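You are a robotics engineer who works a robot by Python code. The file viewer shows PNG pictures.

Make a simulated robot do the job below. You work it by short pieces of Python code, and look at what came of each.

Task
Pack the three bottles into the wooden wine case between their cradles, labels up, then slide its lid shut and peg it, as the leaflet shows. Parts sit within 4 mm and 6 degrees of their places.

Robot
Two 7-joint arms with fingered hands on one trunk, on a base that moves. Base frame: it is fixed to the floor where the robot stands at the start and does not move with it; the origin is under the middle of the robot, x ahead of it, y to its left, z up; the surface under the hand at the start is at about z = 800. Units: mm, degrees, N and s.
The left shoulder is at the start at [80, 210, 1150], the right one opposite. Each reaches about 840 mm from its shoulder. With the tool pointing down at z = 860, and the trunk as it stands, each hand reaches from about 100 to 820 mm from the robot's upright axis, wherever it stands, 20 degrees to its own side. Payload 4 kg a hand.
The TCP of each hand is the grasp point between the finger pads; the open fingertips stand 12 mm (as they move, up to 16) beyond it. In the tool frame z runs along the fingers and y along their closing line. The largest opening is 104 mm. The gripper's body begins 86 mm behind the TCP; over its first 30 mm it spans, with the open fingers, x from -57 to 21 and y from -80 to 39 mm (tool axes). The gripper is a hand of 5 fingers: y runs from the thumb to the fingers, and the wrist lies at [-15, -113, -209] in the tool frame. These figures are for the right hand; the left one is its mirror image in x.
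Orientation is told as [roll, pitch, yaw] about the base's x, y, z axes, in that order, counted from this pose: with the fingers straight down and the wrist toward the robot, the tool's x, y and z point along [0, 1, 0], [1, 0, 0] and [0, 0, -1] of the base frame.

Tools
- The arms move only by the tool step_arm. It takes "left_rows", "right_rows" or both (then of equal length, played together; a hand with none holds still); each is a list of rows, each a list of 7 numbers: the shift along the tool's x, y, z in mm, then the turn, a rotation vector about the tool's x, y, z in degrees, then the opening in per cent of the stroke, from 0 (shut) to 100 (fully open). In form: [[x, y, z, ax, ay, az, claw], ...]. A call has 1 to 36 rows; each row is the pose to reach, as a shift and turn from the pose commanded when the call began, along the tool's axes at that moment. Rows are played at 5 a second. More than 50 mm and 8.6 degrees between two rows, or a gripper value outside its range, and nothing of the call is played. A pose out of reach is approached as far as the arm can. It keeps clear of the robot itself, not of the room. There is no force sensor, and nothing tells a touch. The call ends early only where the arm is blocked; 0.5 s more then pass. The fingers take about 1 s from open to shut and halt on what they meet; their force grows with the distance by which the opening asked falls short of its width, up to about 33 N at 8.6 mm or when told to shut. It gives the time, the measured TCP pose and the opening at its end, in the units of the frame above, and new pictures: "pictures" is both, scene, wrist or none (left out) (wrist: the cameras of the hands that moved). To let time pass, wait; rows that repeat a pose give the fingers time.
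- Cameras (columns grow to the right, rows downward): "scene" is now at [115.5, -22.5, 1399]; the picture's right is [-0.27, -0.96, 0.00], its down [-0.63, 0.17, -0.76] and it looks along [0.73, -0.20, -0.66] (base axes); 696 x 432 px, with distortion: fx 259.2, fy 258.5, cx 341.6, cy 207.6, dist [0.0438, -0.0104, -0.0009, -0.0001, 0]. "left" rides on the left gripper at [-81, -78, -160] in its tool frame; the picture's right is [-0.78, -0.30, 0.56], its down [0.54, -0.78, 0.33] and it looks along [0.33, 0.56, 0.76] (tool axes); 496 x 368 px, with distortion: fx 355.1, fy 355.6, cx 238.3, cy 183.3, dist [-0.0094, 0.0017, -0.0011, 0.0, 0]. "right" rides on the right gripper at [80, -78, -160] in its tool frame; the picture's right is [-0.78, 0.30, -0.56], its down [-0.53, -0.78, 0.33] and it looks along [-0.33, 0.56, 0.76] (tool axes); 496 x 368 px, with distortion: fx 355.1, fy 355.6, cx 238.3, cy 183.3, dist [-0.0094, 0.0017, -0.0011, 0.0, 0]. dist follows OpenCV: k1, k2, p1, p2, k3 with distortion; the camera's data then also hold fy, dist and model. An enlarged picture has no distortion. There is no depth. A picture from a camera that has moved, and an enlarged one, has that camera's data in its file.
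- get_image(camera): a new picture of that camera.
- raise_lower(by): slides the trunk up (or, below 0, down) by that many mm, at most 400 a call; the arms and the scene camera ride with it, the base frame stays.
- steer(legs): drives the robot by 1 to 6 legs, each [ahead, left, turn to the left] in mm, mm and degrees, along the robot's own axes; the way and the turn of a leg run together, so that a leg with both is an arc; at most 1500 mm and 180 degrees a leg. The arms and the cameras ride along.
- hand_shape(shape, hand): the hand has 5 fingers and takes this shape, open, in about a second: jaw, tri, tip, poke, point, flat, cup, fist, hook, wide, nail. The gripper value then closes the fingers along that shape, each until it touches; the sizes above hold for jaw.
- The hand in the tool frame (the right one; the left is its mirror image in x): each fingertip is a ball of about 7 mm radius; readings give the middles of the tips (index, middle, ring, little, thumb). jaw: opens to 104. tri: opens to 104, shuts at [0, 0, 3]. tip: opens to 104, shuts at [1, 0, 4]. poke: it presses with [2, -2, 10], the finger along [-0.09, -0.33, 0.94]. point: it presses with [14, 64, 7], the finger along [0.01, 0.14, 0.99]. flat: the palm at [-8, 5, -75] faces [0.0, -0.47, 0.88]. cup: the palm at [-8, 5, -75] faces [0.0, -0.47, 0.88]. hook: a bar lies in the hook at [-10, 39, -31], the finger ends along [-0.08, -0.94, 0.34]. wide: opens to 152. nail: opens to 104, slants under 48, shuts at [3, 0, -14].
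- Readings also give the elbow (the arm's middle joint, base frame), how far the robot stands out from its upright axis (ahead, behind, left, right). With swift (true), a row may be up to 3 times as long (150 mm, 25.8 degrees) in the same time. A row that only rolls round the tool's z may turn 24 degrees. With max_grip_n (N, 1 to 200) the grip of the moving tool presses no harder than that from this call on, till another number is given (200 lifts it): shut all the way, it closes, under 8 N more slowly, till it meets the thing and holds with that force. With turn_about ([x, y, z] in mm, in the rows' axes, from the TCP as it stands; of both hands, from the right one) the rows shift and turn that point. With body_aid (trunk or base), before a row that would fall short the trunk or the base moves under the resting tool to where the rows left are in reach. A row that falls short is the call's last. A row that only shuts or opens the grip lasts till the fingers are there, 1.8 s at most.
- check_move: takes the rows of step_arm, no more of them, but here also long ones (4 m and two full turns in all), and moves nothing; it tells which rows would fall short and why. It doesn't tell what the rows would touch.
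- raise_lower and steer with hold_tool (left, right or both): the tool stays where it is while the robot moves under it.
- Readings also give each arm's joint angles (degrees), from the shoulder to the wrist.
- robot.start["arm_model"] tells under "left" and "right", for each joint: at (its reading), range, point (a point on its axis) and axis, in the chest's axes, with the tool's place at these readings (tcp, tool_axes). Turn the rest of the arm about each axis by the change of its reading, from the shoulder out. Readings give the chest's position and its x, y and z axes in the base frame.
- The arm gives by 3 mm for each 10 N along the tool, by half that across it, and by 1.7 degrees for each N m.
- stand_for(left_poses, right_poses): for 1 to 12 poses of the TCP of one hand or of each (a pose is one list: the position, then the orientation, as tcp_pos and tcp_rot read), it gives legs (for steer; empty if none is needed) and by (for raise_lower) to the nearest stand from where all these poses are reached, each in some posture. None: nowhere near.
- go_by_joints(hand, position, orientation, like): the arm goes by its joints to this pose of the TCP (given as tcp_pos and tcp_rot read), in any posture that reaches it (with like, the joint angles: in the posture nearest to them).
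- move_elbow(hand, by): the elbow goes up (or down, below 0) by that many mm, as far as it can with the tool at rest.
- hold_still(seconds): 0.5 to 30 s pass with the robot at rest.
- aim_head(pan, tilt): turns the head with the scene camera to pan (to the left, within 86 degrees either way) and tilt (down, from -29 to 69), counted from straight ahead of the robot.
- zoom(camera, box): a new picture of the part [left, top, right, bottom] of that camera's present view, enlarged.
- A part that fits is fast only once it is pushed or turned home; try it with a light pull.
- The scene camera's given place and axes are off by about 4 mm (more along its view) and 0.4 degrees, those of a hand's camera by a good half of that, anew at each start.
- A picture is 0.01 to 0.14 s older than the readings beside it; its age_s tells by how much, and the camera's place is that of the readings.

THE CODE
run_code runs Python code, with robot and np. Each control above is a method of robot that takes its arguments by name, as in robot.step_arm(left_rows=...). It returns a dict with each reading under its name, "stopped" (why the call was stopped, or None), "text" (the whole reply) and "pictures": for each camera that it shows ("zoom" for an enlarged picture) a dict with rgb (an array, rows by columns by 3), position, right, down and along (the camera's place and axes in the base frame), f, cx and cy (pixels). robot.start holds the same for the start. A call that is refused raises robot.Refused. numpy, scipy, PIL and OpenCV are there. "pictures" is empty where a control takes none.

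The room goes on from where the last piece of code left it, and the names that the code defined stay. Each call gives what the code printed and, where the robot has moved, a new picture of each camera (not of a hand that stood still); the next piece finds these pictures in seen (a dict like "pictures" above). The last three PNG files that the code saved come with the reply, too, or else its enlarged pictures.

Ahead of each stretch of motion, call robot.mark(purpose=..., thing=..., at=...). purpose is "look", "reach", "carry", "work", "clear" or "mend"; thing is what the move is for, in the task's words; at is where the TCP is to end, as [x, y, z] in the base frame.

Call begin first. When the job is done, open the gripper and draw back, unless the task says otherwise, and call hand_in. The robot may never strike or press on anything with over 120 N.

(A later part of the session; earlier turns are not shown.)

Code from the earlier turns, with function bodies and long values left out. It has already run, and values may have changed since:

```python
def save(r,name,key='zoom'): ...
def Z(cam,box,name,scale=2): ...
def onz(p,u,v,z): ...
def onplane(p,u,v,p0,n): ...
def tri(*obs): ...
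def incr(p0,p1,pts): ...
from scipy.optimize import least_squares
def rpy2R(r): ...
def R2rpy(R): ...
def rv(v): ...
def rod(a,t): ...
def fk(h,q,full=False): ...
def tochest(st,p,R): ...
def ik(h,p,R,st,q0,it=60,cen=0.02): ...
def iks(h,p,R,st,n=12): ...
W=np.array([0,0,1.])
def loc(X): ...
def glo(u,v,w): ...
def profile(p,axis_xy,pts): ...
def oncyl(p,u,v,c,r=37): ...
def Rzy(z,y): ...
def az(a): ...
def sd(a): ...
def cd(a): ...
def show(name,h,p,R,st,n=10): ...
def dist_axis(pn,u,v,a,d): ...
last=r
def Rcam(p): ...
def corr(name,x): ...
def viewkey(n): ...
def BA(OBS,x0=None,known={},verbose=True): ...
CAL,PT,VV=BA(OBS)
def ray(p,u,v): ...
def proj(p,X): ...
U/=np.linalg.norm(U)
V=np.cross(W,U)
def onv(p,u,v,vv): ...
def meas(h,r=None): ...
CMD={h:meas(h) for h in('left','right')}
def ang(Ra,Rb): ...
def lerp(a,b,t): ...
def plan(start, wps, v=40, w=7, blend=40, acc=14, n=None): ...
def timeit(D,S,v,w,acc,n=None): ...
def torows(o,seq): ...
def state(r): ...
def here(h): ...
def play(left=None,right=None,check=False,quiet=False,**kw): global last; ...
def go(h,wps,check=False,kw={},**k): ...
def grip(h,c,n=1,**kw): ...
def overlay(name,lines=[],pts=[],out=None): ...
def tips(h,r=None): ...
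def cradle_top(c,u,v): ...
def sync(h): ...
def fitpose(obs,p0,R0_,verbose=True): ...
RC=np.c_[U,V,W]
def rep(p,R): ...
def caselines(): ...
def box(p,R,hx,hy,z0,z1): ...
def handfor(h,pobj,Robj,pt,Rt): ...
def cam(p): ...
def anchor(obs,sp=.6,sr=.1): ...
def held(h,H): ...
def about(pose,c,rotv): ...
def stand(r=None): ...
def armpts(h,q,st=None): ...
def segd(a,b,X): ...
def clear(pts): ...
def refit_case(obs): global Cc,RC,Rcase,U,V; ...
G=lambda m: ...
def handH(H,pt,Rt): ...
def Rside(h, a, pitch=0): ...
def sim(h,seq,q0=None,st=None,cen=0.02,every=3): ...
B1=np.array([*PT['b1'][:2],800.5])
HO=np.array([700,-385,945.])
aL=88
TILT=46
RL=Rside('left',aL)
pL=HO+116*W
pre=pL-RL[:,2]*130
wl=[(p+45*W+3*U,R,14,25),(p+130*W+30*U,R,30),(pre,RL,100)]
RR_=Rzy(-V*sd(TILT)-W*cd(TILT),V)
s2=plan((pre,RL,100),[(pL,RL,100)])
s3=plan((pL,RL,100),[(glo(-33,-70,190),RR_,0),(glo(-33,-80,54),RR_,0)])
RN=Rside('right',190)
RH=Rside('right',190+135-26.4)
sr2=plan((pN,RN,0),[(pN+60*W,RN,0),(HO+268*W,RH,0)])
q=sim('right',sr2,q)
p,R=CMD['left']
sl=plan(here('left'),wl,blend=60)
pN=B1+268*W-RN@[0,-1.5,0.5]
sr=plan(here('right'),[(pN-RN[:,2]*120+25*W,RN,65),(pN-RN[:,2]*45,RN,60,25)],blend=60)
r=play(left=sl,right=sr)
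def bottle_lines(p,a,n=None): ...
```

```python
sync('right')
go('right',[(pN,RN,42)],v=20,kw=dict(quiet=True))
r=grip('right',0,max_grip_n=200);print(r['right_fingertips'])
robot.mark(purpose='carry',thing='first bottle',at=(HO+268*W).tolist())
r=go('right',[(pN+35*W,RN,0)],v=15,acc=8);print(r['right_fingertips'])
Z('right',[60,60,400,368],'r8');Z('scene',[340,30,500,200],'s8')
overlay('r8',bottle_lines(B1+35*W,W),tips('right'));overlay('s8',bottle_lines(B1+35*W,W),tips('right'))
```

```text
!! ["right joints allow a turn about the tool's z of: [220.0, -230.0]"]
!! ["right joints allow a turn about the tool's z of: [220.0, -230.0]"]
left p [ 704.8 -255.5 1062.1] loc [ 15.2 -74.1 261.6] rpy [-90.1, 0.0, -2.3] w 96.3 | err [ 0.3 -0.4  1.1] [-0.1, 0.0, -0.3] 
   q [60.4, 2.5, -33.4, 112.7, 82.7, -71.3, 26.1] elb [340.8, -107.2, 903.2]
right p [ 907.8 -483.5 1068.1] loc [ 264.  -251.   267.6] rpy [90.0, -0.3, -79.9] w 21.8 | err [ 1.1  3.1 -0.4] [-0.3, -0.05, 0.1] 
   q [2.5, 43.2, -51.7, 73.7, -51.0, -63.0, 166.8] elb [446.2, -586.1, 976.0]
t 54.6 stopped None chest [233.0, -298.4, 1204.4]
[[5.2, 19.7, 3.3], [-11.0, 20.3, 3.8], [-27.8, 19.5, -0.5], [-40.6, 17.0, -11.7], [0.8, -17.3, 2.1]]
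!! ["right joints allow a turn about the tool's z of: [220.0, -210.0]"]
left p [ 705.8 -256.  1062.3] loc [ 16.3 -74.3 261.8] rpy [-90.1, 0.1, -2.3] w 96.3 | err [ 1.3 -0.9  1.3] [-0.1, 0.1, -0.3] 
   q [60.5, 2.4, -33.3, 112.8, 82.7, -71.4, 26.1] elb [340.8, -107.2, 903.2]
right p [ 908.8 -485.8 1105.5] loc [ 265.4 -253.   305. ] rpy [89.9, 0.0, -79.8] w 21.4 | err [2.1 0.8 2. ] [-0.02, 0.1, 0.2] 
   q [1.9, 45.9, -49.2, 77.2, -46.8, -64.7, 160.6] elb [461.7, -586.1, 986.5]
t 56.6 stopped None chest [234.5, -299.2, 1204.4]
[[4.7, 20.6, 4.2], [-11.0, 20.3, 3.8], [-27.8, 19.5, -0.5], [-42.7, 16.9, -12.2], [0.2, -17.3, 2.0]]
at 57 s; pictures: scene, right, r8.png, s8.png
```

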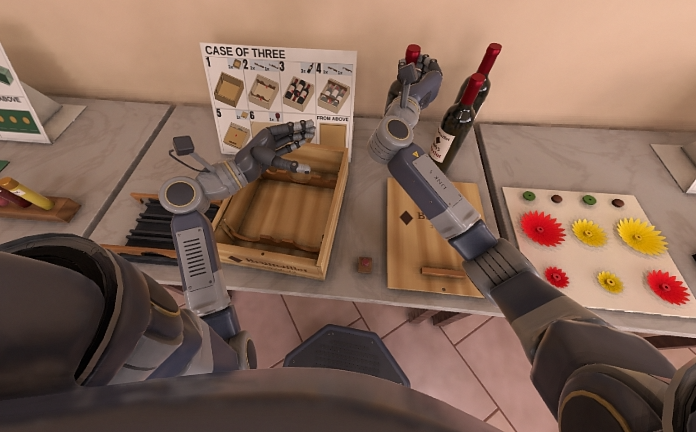

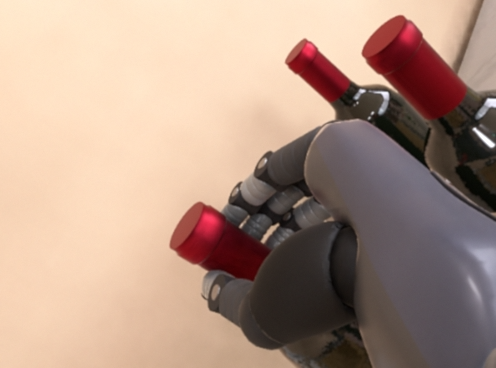

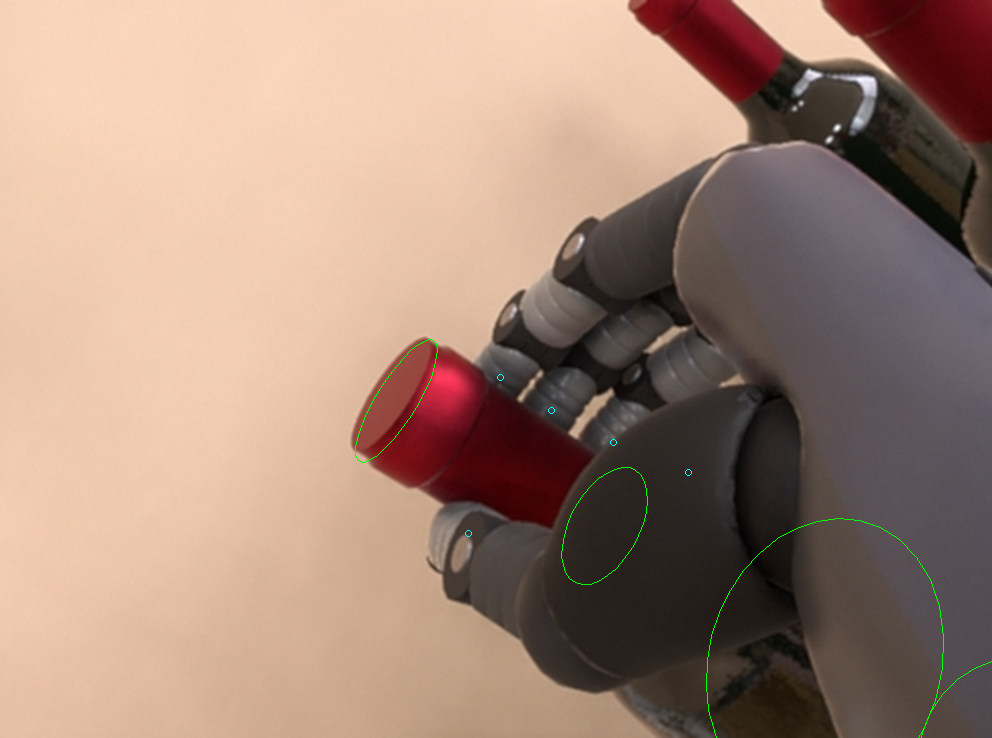

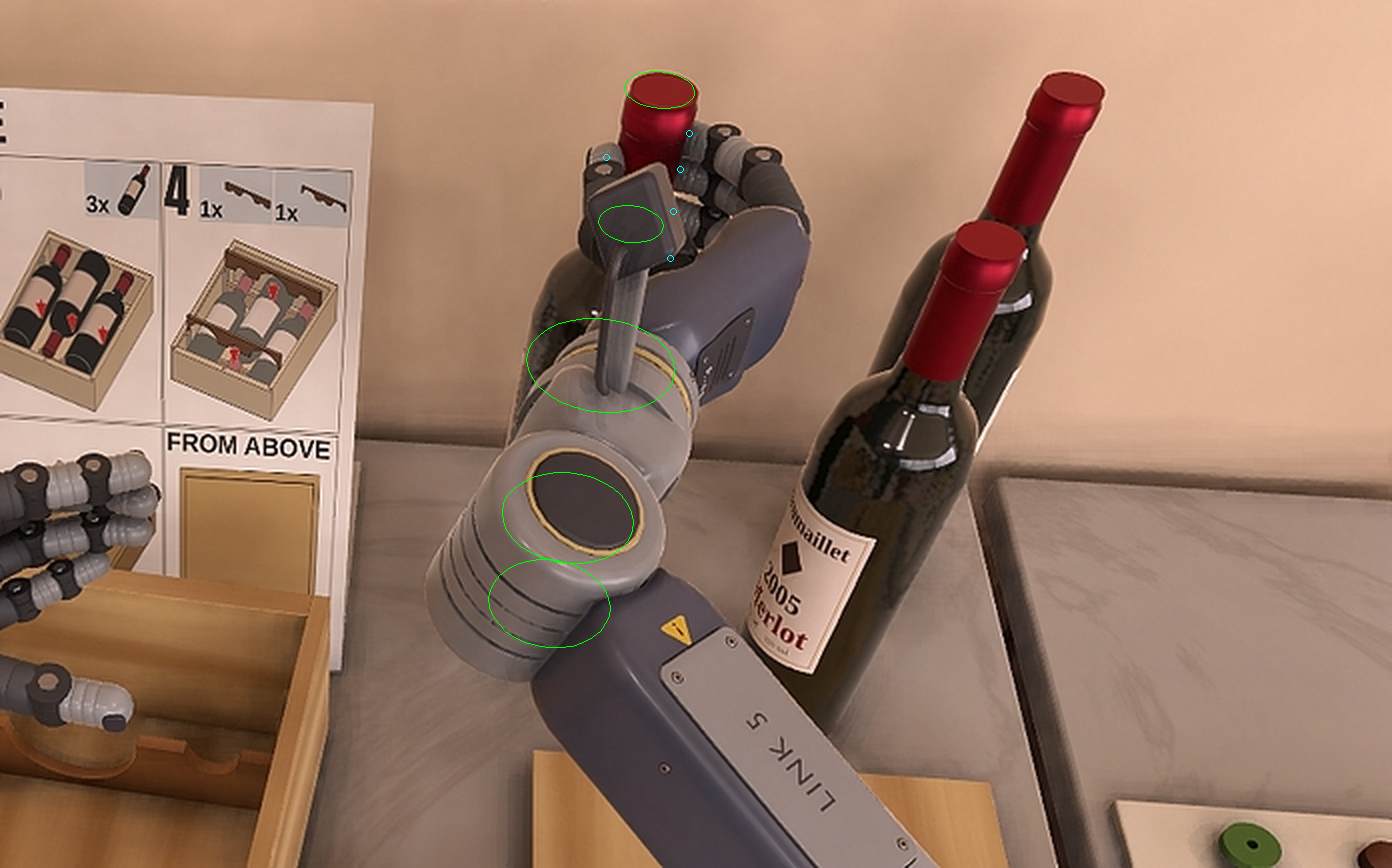

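```python
RH=Rside('right',190+134-26.4)
r=go('right',[(pN+115*W+[-50,25,0],Rside('right',210),0),(HO+268*W,RH,0)],v=32,w=6,acc=7,blend=70);print(r['right_fingertips'])
Z('left',[60,0,496,368],'l9');Z('scene',[290,40,480,240],'s9')
overlay('l9',bottle_lines(HO,W),tips('left'));overlay('s9',bottle_lines(HO,W),tips('right'))
```

```text
!! ["right joints allow a turn about the tool's z of: [90.0, -100.0]"]
left p [ 705.4 -256.  1062.4] loc [ 15.9 -74.4 261.9] rpy [-90.1, 0.0, -2.3] w 96.3 | err [ 0.9 -0.9  1.4] [-0.1, 0.0, -0.3] 
   q [60.4, 2.4, -33.4, 112.8, 82.7, -71.4, 26.1] elb [340.8, -107.2, 903.2]
right p [ 698.2 -384.3 1215.9] loc [  37.5 -201.1  415.4] rpy [89.7, -0.1, 27.8] w 21.1 | err [-1.8  0.7  2.9] [-0.22, -0.23, 0.2] 
   q [13.0, 52.4, -19.6, 78.1, 104.3, -83.4, 37.1] elb [464.1, -622.9, 1008.0]
t 65.2 stopped None chest [232.2, -298.7, 1203.9]
[[4.7, 20.6, 4.2], [-11.0, 20.3, 3.8], [-28.0, 20.2, -0.5], [-43.3, 15.8, -10.7], [0.2, -17.3, 2.0]]
at 66 s; pictures: scene, right, l9.png, s9.png
```

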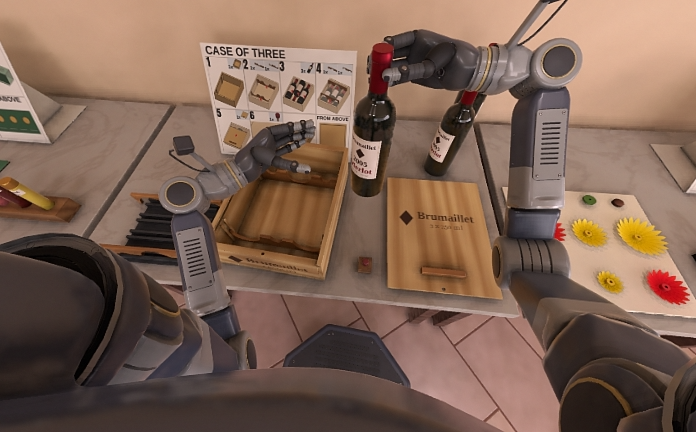

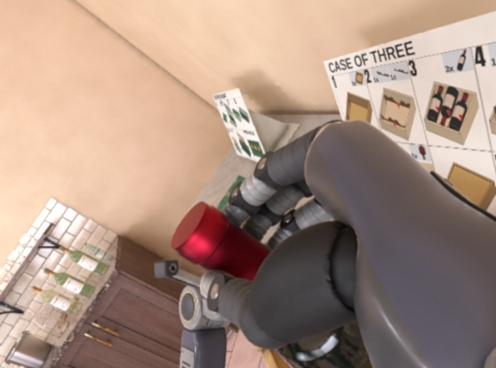

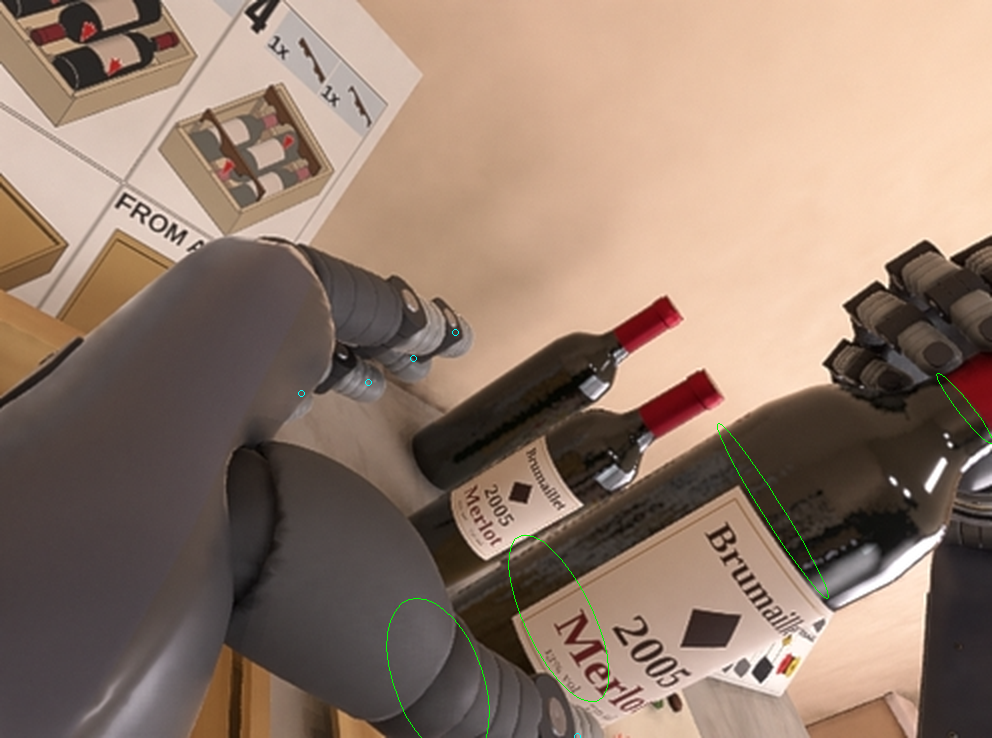

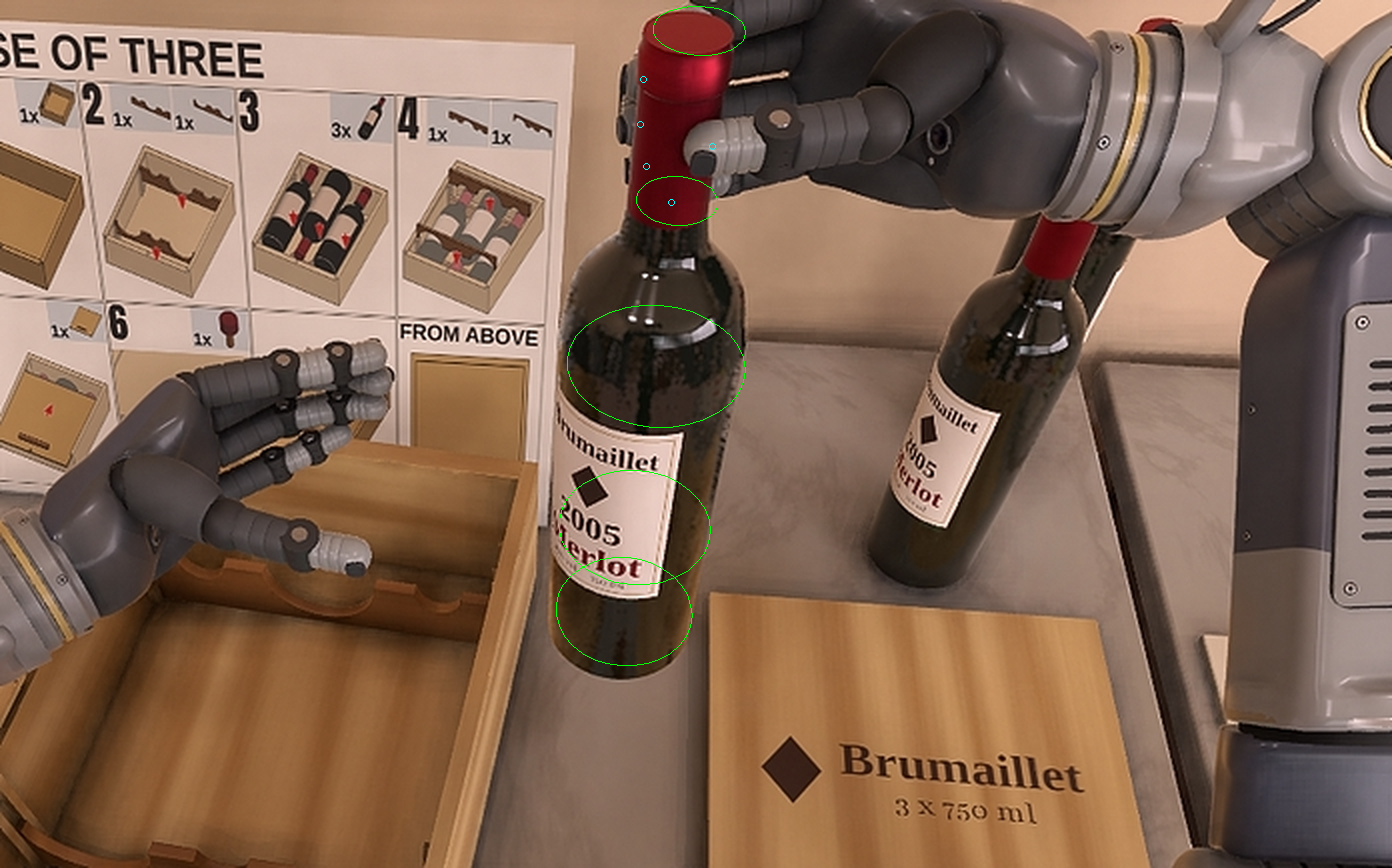

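```python
def cylp(deg,s,r=36.8): return (r*cd(deg),r*sd(deg),s)
DIA=cylp(0,132.8);LTR=cylp(58.3,167);LBR=cylp(58.3,67.7);LTL=cylp(-58.3,167);LBL=cylp(-58.3,67.7);TOP=(0,0,298.4)
def fitbottle(obs,sil,p0,R0_):
    def res(x):
        R=rv(x[3:6])@R0_;p=p0+x[:3];r=[proj(pn,p+R@np.array(m,float))-[u,v] for m,pn,u,v in obs]
        for rad,pn,u,v in sil:
            o,d=ray(pn,u,v);n=np.cross(d,R[:,2]);n/=np.linalg.norm(n);r.append([(abs((o-p)@n)-rad)*3])
        return np.concatenate(r+[x*0.01])
    s=least_squares(res,np.zeros(6),loss='soft_l1',f_scale=2);x=s.x;print('res',np.round(s.fun[:-6]).astype(int).tolist())
    return p0+x[:3],rv(x[3:6])@R0_
obs=[(DIA,'s9',589,487),(LTR,'s9',683,434),(LBR,'s9',659,598),(TOP,'s9',688,33),(DIA,'l9',711,629),(LTL,'l9',738,486),(LBL,'l9',511,622)]
sil=[(36.6,'s9',548,600),(36.6,'s9',693,628),(36.6,'s9',559,340),(36.6,'s9',743,345),(36.6,'l9',715,436),(36.6,'l9',470,578),(36.6,'l9',850,598)]
pb,Rb=fitbottle(obs,sil,HO,rv([0,0,134]));print(pb,np.round(Rb[:,2],3),np.degrees(np.arctan2(Rb[1,0],Rb[0,0])),pb+116*Rb[:,2])
```

```text
res [0, -1, 1, -2, -1, 0, -1, 3, 2, -1, -1, 1, 0, -1, 1, 8, 0, -1, -3, 8, -1]
[ 687.8 -380.   942.4] [ 0. -0.  1.] 139.02823211468427 [ 693.4 -380.7 1058.3]
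at 66 s; pictures: none, as the robot has not moved
```

```python
def graspR(h,Rb,a,pitch=0): return Rb@Rside(h,a,pitch)
RL=graspR('left',Rb,-TILT);pL=pb+116*Rb[:,2]-RL@[0,-0.5,-0.5]
robot.mark(purpose='reach',thing='first bottle',at=pL.tolist())
sync('left')
r=go('left',[(pL-70*RL[:,2],RL,100),(pL,RL,100,20)],v=30,kw=dict(max_grip_n=200));print(r['left_fingertips'])
Z('left',[60,0,496,368],'l9');Z('scene',[290,40,480,240],'s9')
overlay('l9',bottle_lines(pb,Rb[:,2]),tips('left'));overlay('s9',bottle_lines(pb,Rb[:,2]),tips('left'))
```

```text
!! ["left joints allow a turn about the tool's z of: [200.0, -130.0]"]
left p [ 693.3 -382.6 1057.4] loc [  32.3 -200.5  256.9] rpy [-89.4, 2.8, 2.9] w 96.3 | err [-0.7 -1.4 -0.9] [0.13, 0.03, -0.18] 
   q [50.9, -6.6, -52.6, 118.6, 54.7, -45.9, 39.3] elb [304.9, -125.9, 908.4]
right p [ 698.9 -385.2 1215.6] loc [  38.4 -201.8  415.1] rpy [90.1, 0.3, 27.6] w 21.0 | err [-1.1 -0.2  2.6] [-0.05, 0.31, -0.0] 
   q [13.1, 52.4, -19.7, 78.2, 104.3, -83.5, 37.5] elb [464.2, -623.1, 1004.5]
t 68.2 stopped None chest [232.0, -299.1, 1204.4]
[[-6.3, 57.7, 2.9], [10.9, 59.4, 3.3], [28.2, 59.8, 0.5], [41.4, 56.7, -17.7], [-0.7, -59.3, 0.8]]
at 69 s; pictures: scene, left, l9.png, s9.png
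```

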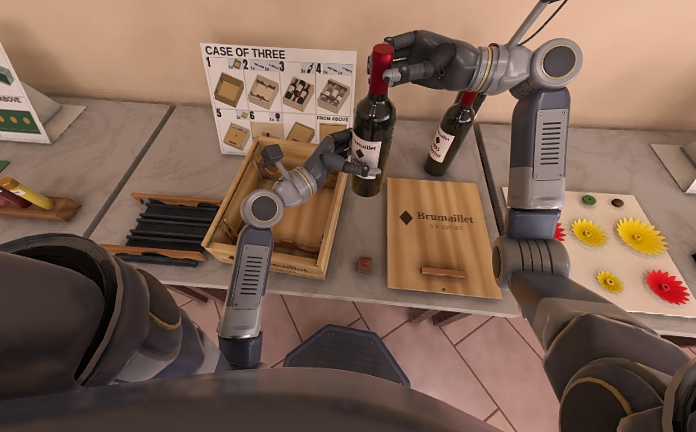

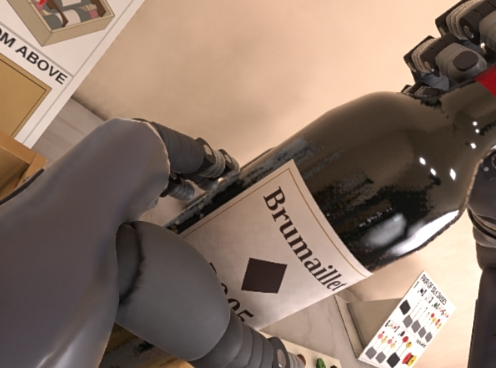

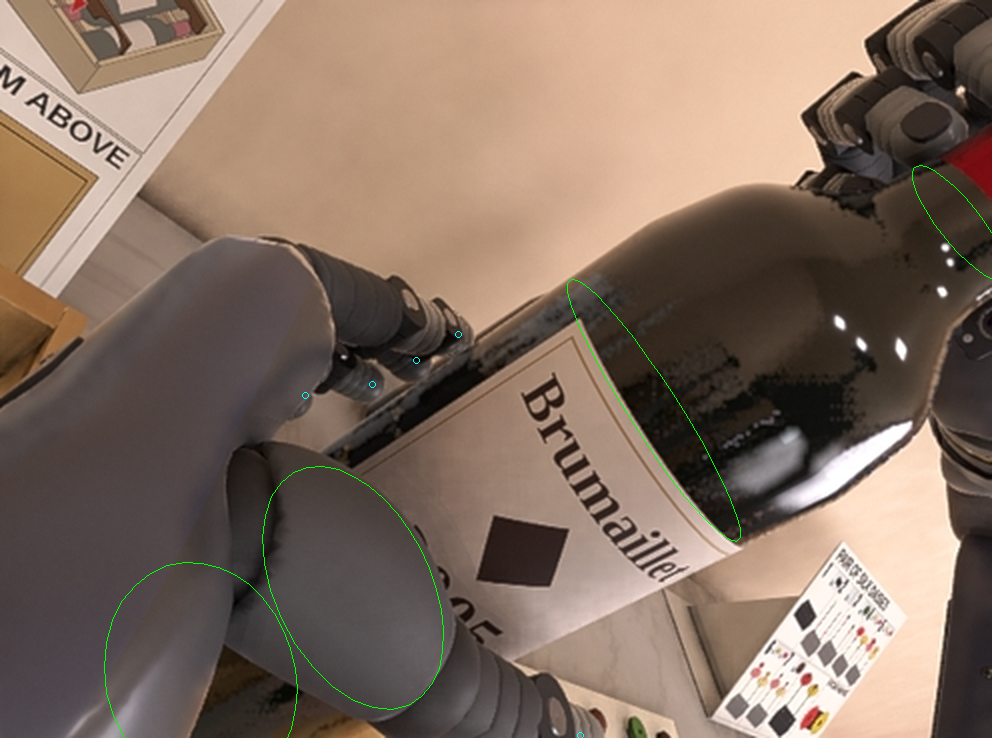

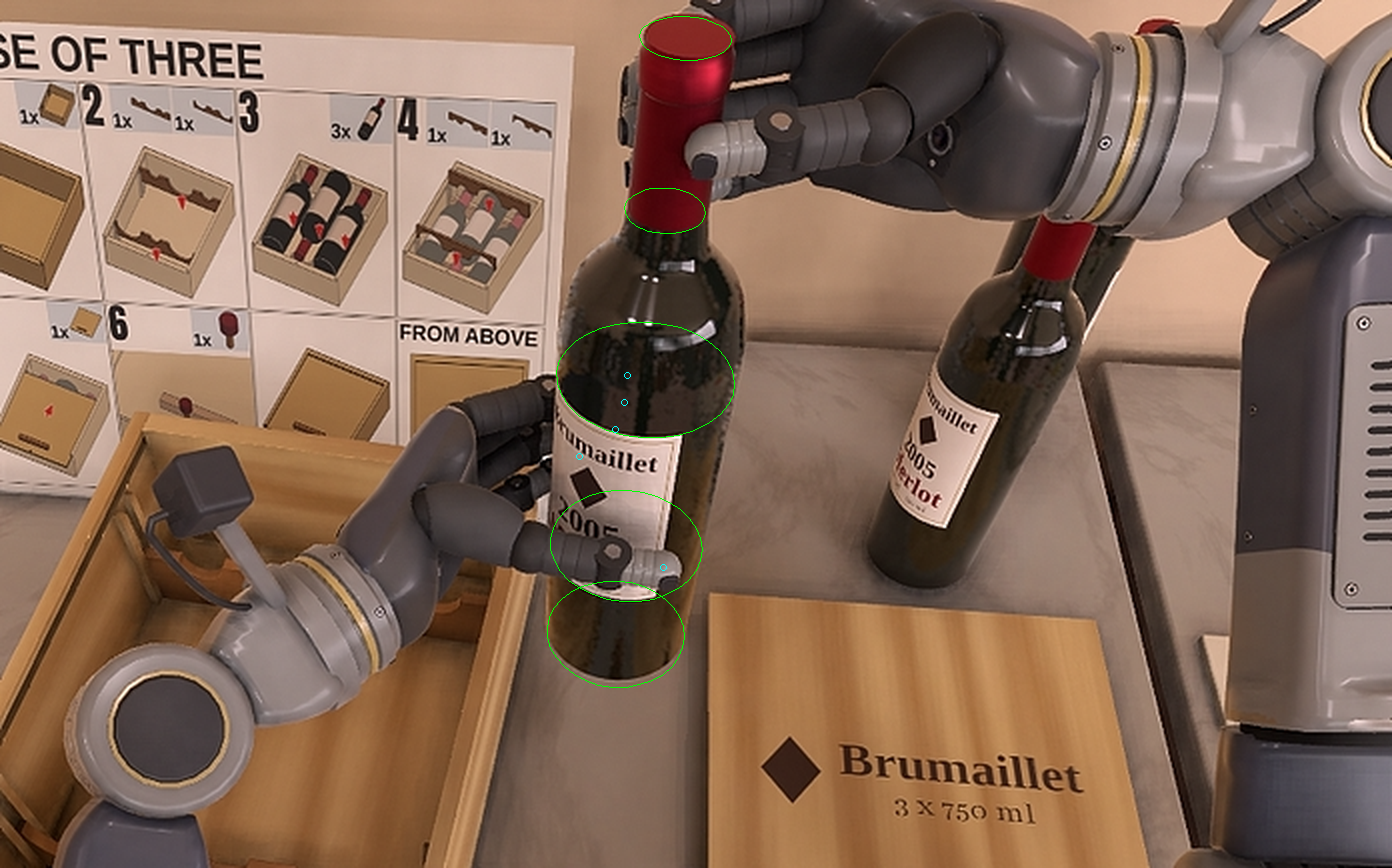

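```python
pL2=pL+1.0*RL[:,2]
play(left=[(pL2,RL,85),(pL2,RL,0)],quiet=True,max_grip_n=200)
r=last;state(r);print(r['left_fingertips'])
Z('left',[60,0,496,368],'l9');overlay('l9',bottle_lines(pb,Rb[:,2]),tips('left'))
```

```text
!! ["left joints allow a turn about the tool's z of: [200.0, -130.0]"]
left p [ 693.  -383.1 1057.6] loc [  32.2 -201.1  257.1] rpy [-89.4, 2.8, 2.9] w 77.5 | err [-1.  -0.9 -0.6] [0.13, 0.03, -0.18] 
   q [50.9, -6.6, -52.7, 118.6, 54.5, -45.8, 39.5] elb [304.9, -125.9, 908.4]
right p [ 698.9 -385.2 1215.7] loc [  38.4 -201.8  415.2] rpy [90.1, 0.2, 27.6] w 20.7 | err [-1.1 -0.2  2.7] [-0.0, 0.22, -0.0] 
   q [13.1, 52.3, -19.6, 78.2, 104.3, -83.5, 37.5] elb [464.2, -623.1, 1004.5]
t 72.4 stopped None chest [232.0, -299.1, 1204.4]
[[-5.8, 55.9, 3.3], [11.5, 37.8, 3.9], [26.5, 38.1, 0.4], [42.7, 41.5, -12.5], [-0.3, -46.6, 2.9]]
at 72 s; pictures: scene, left, l9.png
```

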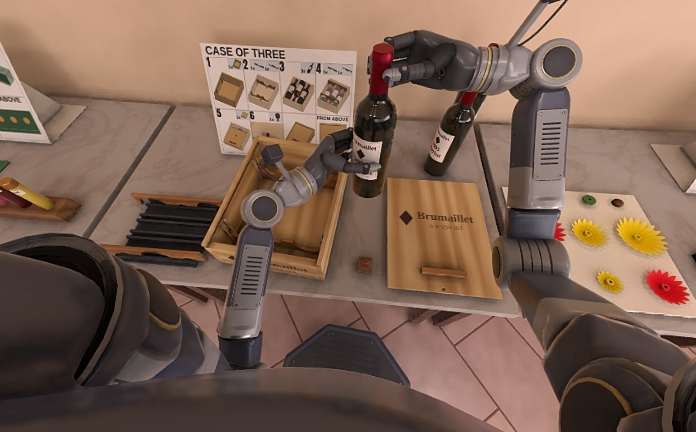

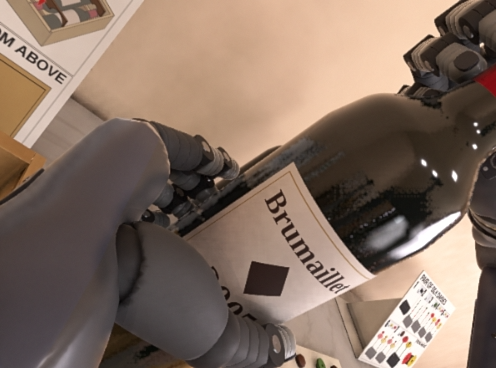

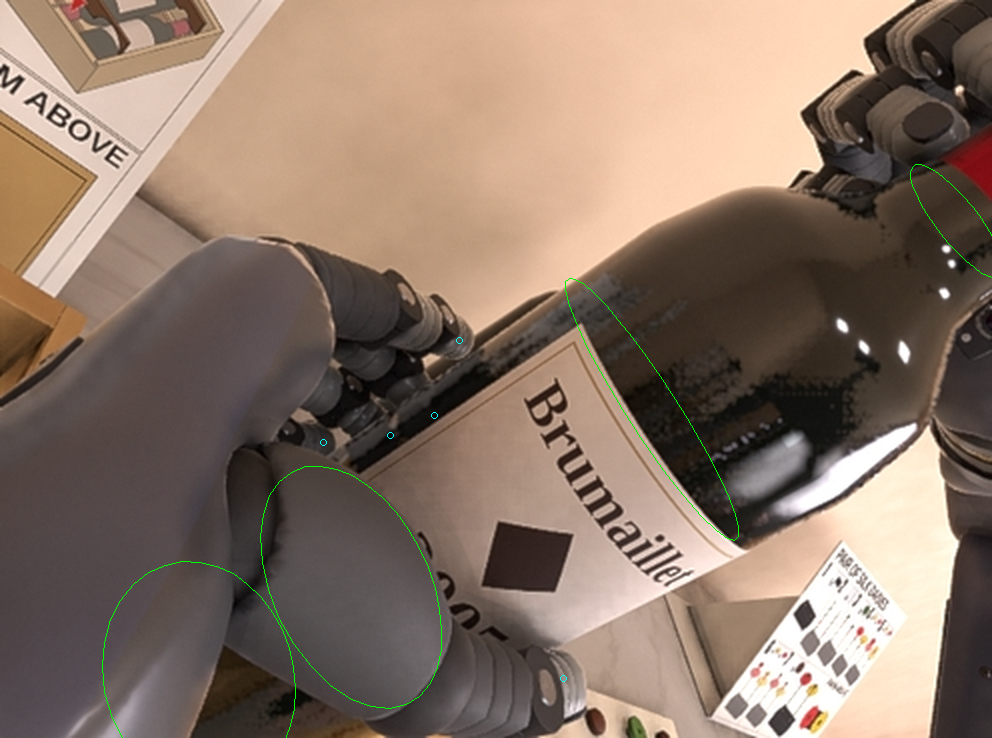

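```python
r=play(left=[(pL2,RL,0)]*3);print(r['left_fingertips']);print(r['text'])
Z('left',[150,110,330,250],'l9')
```

```text
!! ["left joints allow a turn about the tool's z of: [200.0, -130.0]"]
left p [ 694.  -382.7 1057.3] loc [  33.  -200.5  256.8] rpy [-89.3, 2.3, 2.9] w 64.2 | err [-0.  -0.5 -0.9] [0.25, -0.46, -0.18] 
   q [50.8, -6.7, -52.7, 118.6, 54.9, -45.7, 38.7] elb [304.1, -128.2, 909.9]
right p [ 699.3 -385.2 1215.8] loc [  38.8 -201.7  415.3] rpy [90.0, 0.2, 27.7] w 20.7 | err [-0.7 -0.2  2.8] [-0.09, 0.18, 0.1] 
   q [13.1, 52.5, -19.6, 78.0, 104.3, -83.5, 37.4] elb [464.2, -623.1, 1004.5]
t 73.5 stopped None chest [232.0, -299.1, 1204.4]
[[-4.3, 38.7, 5.8], [11.5, 37.8, 3.9], [28.2, 38.8, -0.1], [43.2, 38.6, -12.1], [-0.2, -40.5, 3.0]]
time: 73.5
left_tcp_pos: [694.0, -382.7, 1057.3]
left_tcp_rot: [-89.3, 2.3, 2.9]
left_width: 64.2
left_shape: jaw
left_fingertips: [[-4.3, 38.7, 5.8], [11.5, 37.8, 3.9], [28.2, 38.8, -0.1], [43.2, 38.6, -12.1], [-0.2, -40.5, 3.0]]
left_joint angles: [50.8, -6.7, -52.7, 118.6, 54.9, -45.7, 38.7]
left_elbow: [304.1, -128.2, 909.9]
right_tcp_pos: [699.3, -385.2, 1215.8]
right_tcp_rot: [90.0, 0.2, 27.7]
right_width: 20.7
right_shape: jaw
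right_fingertips: [[4.7, 20.6, 4.2], [-11.0, 20.3, 3.8], [-28.1, 20.5, -0.4], [-43.5, 15.1, -11.8], [0.4, -16.6, 2.2]]
right_joint angles: [13.1, 52.5, -19.6, 78.0, 104.3, -83.5, 37.4]
right_elbow: [464.2, -623.1, 1004.5]
left joints allow a turn about the tool's z of: [200.0, -130.0]
trunk travel left (down, up): [-579.0, 261.0]
robot x, y, heading: [228.9, -295.6, -12.5]
stands out: [576.0, 270.0, 301.0, 326.0]
chest position: [232.0, -299.1, 1204.4]
chest axes: [[0.977, -0.213, -0.0034], [0.213, 0.9771, 0.0001], [0.0033, -0.0008, 1.0]]
head pan, tilt: [10.0, 57.9]
at 74 s; pictures: scene, left, l9.png
```

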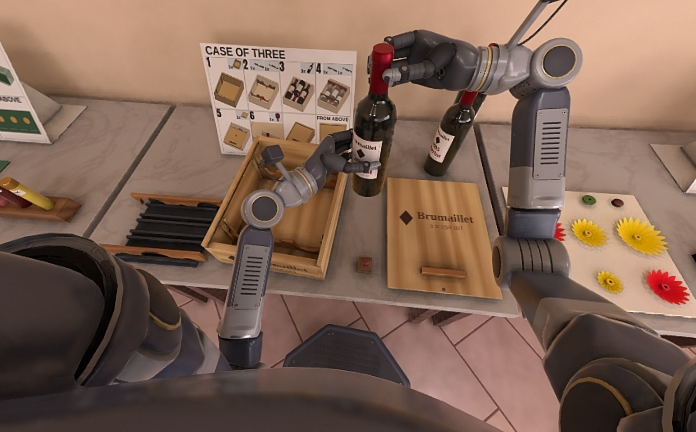

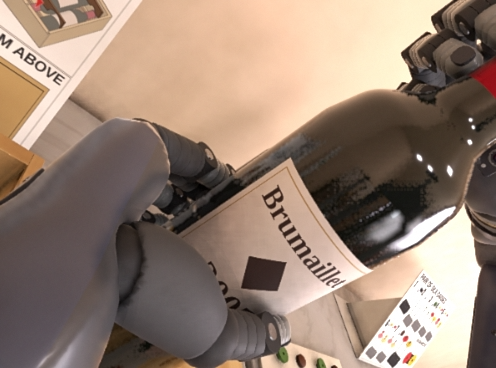

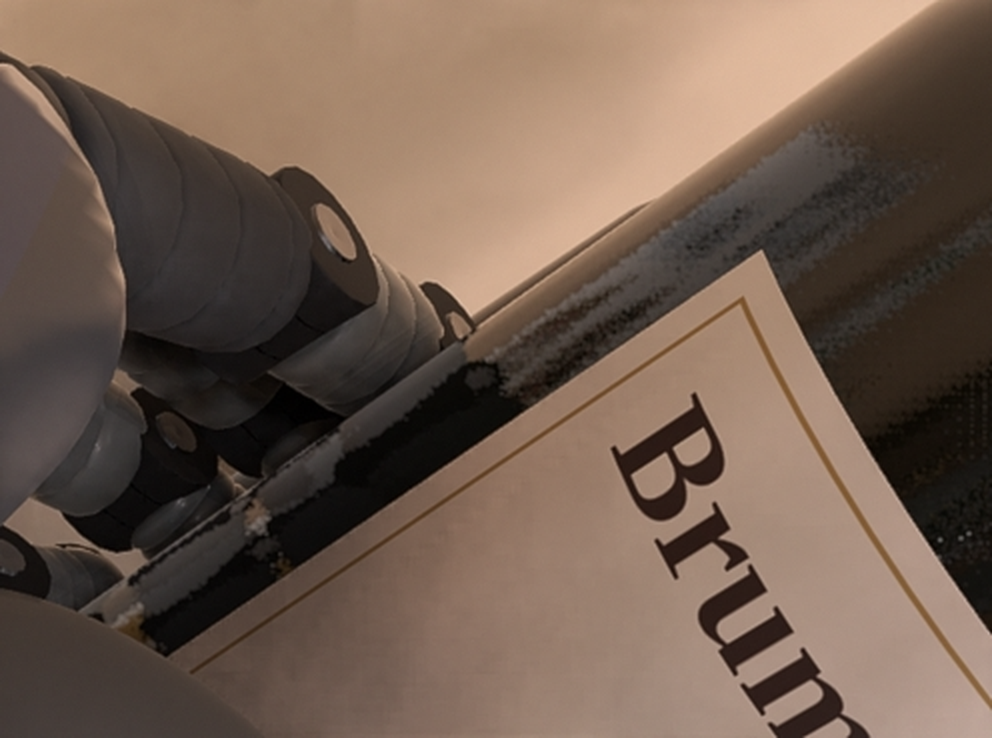

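```python
Z('left',[60,0,496,368],'l9');Z('scene',[320,40,440,210],'s9')
```

```text
at 74 s; pictures: l9.png, s9.png
```

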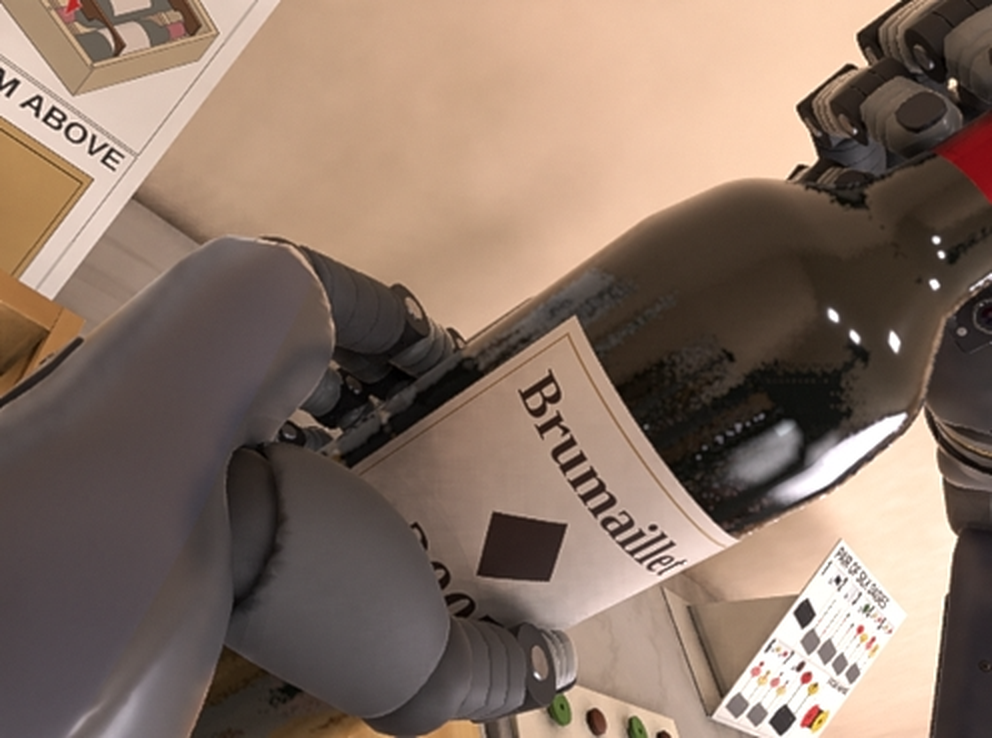

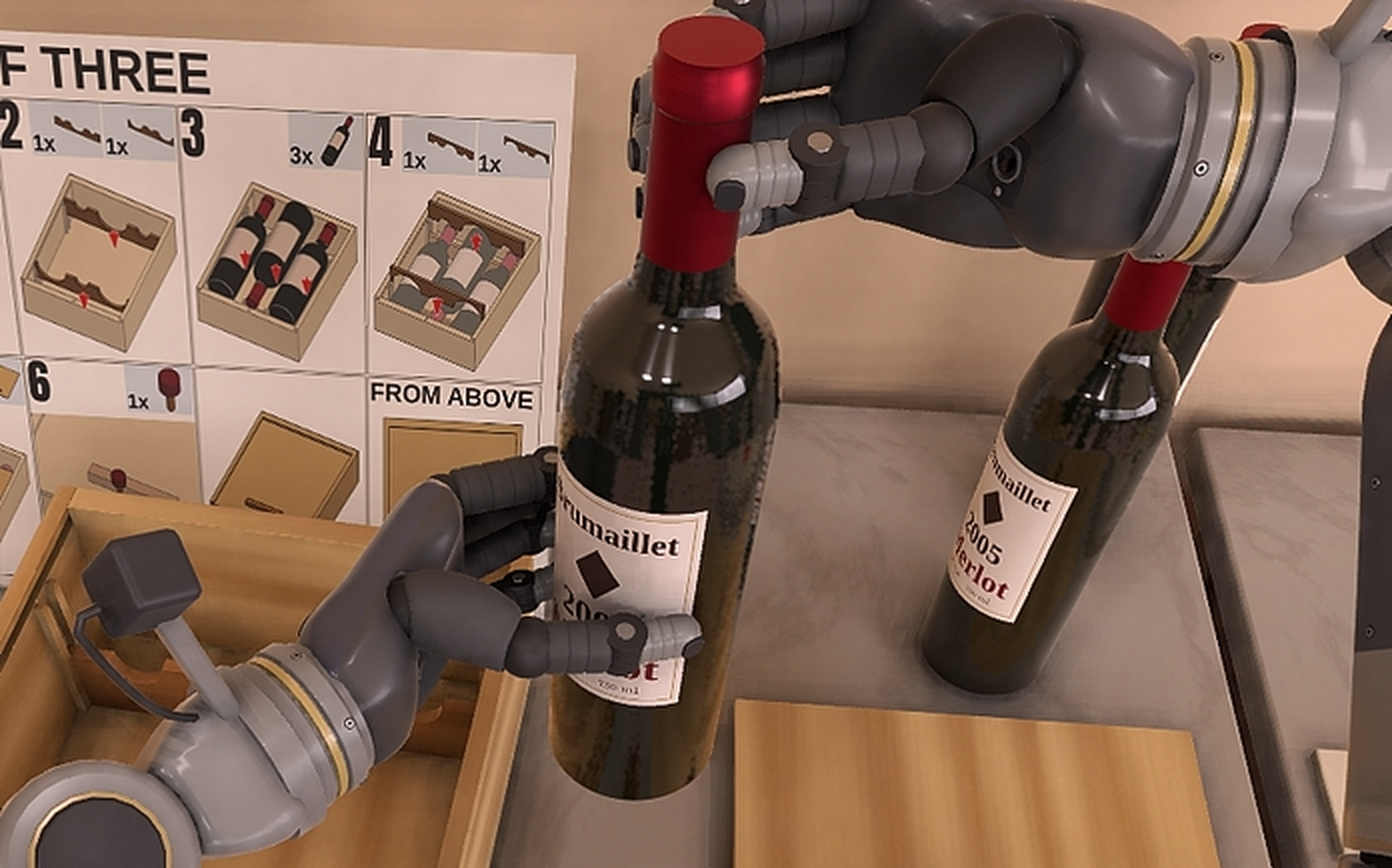

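```python
obs=[(DIA,'s9',598,574),(LTR,'s9',707,512),(LBR,'s9',679,705),(TOP,'s9',711,42),(DIA,'l9',522,547),(LTL,'l9',576,317)]
sil=[(36.9,'s9',550,720),(36.9,'s9',718,742),(36.9,'s9',559,410),(36.9,'s9',776,420),(36.9,'l9',600,251),(36.9,'l9',400,391),(36.9,'l9',790,512)]
pb,Rb=fitbottle(obs,sil,pb,Rb)
def inhand(h,pb,Rb,r=None):
    p,R=meas(h,r);H=(R.T@(pb-p),R.T@Rb);a=H[1][:,2];t=-H[0][0]/a[0]
    print('axis crosses x=0 at',H[0]+t*a,'s=',round(t,1),'axis',np.round(a,3).tolist(),'label angle',round(np.degrees(np.arctan2(-H[1][1,0],-H[1][2,0])),1));return H
Hb=inhand('left',pb,Rb)
for t in tips('left'): d=Rb.T@(t-pb);print(round(np.hypot(d[0],d[1]),1),round(np.degrees(np.arctan2(d[1],d[0]))),round(d[2]))
```

```text
res [-1, 1, 1, 0, 0, 1, -2, 4, 6, -2, 0, 0, 0, 3, 1, -2, -1, 2, 2]
axis crosses x=0 at [ 0.  -1.6 -0.4] s= 114.4 axis [-1.0, 0.006, -0.013] label angle 45.8
40.8 -145 119
39.7 -142 103
40.6 -136 86
42.3 -119 72
39.0 49 114
at 74 s; pictures: none, as the robot has not moved
```

```python
robot.mark(purpose='clear',thing='first bottle',at=(CMD['right'][0]-115*CMD['right'][1][:,2]).tolist())
p,R=CMD['right']
play(right=[(p,R,75)],quiet=True)
r=go('right',[(p-115*R[:,2],R,90)],v=35);print(r['left_fingertips'])
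def bpose(v,w,neck=1,du=0): # bottle lying, label up; returns base point and axes
    return glo(-149.2*neck+du,v,w),np.c_[W,np.cross(neck*U,W),neck*U]
pH,RHv=handH(Hb,*bpose(-72,168));print(loc(pH),R2rpy(RHv))
sync('left');p0,R0l=CMD['left']
mid=lerp((p0,R0l,0),(pH,RHv,0),0.55);mid=(mid[0]+28*W,mid[1],0)
sl=plan(here('left'),[mid,(pH,RHv,0)],v=30,w=6,acc=7,blend=70)
print([round(min(loc(p+R@Hb[0])[2]-37*np.sqrt(1-(R@Hb[1])[2,2]**2),999)) for p,R,c in sl])
play(left=sl,check=True)
robot.mark(purpose='carry',thing='first bottle',at=handH(Hb,*bpose(-80,53))[0].tolist())
r=play(left=sl);print(r['left_fingertips'])
Z('left',[0,0,496,368],'l9');Z('scene',[215,110,385,290],'s9')
pb,Rb=held('left',Hb)
overlay('l9',bottle_lines(pb,Rb[:,2]),[pb+Rb@m for m in(DIA,LTL,LTR,LBL,LBR)]);overlay('s9',bottle_lines(pb,Rb[:,2]),[pb+Rb@m for m in(DIA,LTL,LTR,LBL,LBR)])
```

```text
!! ["right joints allow a turn about the tool's z of: [90.0, -100.0]"]
!! ["right joints allow a turn about the tool's z of: [60.0, -70.0]"]
left p [ 693.8 -382.8 1055. ] loc [  32.9 -200.6  254.5] rpy [-89.4, 2.9, 2.9] w 61.9 | err [-0.2 -0.6 -3.2] [0.12, 0.13, -0.18] 
   q [50.9, -6.9, -52.6, 118.5, 54.8, -45.9, 38.9] elb [306.2, -128.5, 908.0]
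right p [ 751.6 -487.6 1216.1] loc [ 112.6 -289.9  415.6] rpy [89.9, -0.1, 27.7] w 93.8 | err [-1.7 -0.7  3.1] [-0.04, -0.13, 0.1] 
   q [17.1, 64.8, -15.2, 51.6, 108.1, -96.3, 24.7] elb [490.1, -655.2, 1061.9]
t 77.2 stopped None chest [232.6, -299.2, 1205.2]
[[-3.6, 38.6, 6.0], [11.7, 39.0, 3.9], [29.0, 40.2, 0.1], [43.2, 38.6, -12.1], [1.4, -40.1, 3.2]]
[-34.8 -71.2 166.6] [ 0.4 45.8 76.6]
[137, 135, 132, 129, 127, 126, 126, 128, 129, 130, 130, 130, 129, 129, 129, 130, 130, 131, 131]
19 rows; every row is in reach
left fingertips at the last pose, as now bent (base frame): [[666.0, -220.0, 937.0], [651.0, -215.0, 938.0], [635.0, -207.0, 940.0], [623.0, -196.0, 949.0], [649.0, -270.0, 996.0]]
!! ["left joints allow a turn about the tool's z of: [290.0, -80.0]"]
left p [ 656.5 -240.8  966.1] loc [-35.2 -70.5 165.6] rpy [0.1, 45.9, 76.6] w 61.6 | err [-0.3  0.7 -1. ] [-0.14, -0.17, 0.19] 
   q [50.2, 56.3, -65.6, 110.9, 69.1, -114.8, 137.4] elb [536.0, 54.3, 1031.4]
right p [ 753.2 -485.9 1216.1] loc [ 113.8 -287.9  415.6] rpy [89.9, 0.0, 27.6] w 93.8 | err [-0.1  1.   3.1] [-0.09, -0.05, -0.0] 
   q [17.1, 64.7, -15.2, 51.7, 108.0, -96.3, 24.7] elb [490.1, -655.2, 1061.9]
t 81.4 stopped None chest [235.0, -298.6, 1204.3]
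[[-5.8, 41.0, 6.4], [9.8, 40.2, 3.8], [27.0, 40.8, 0.3], [42.6, 40.1, -12.3], [-0.8, -37.7, 3.0]]
at 81 s; pictures: scene, right, left, l9.png, s9.png
```

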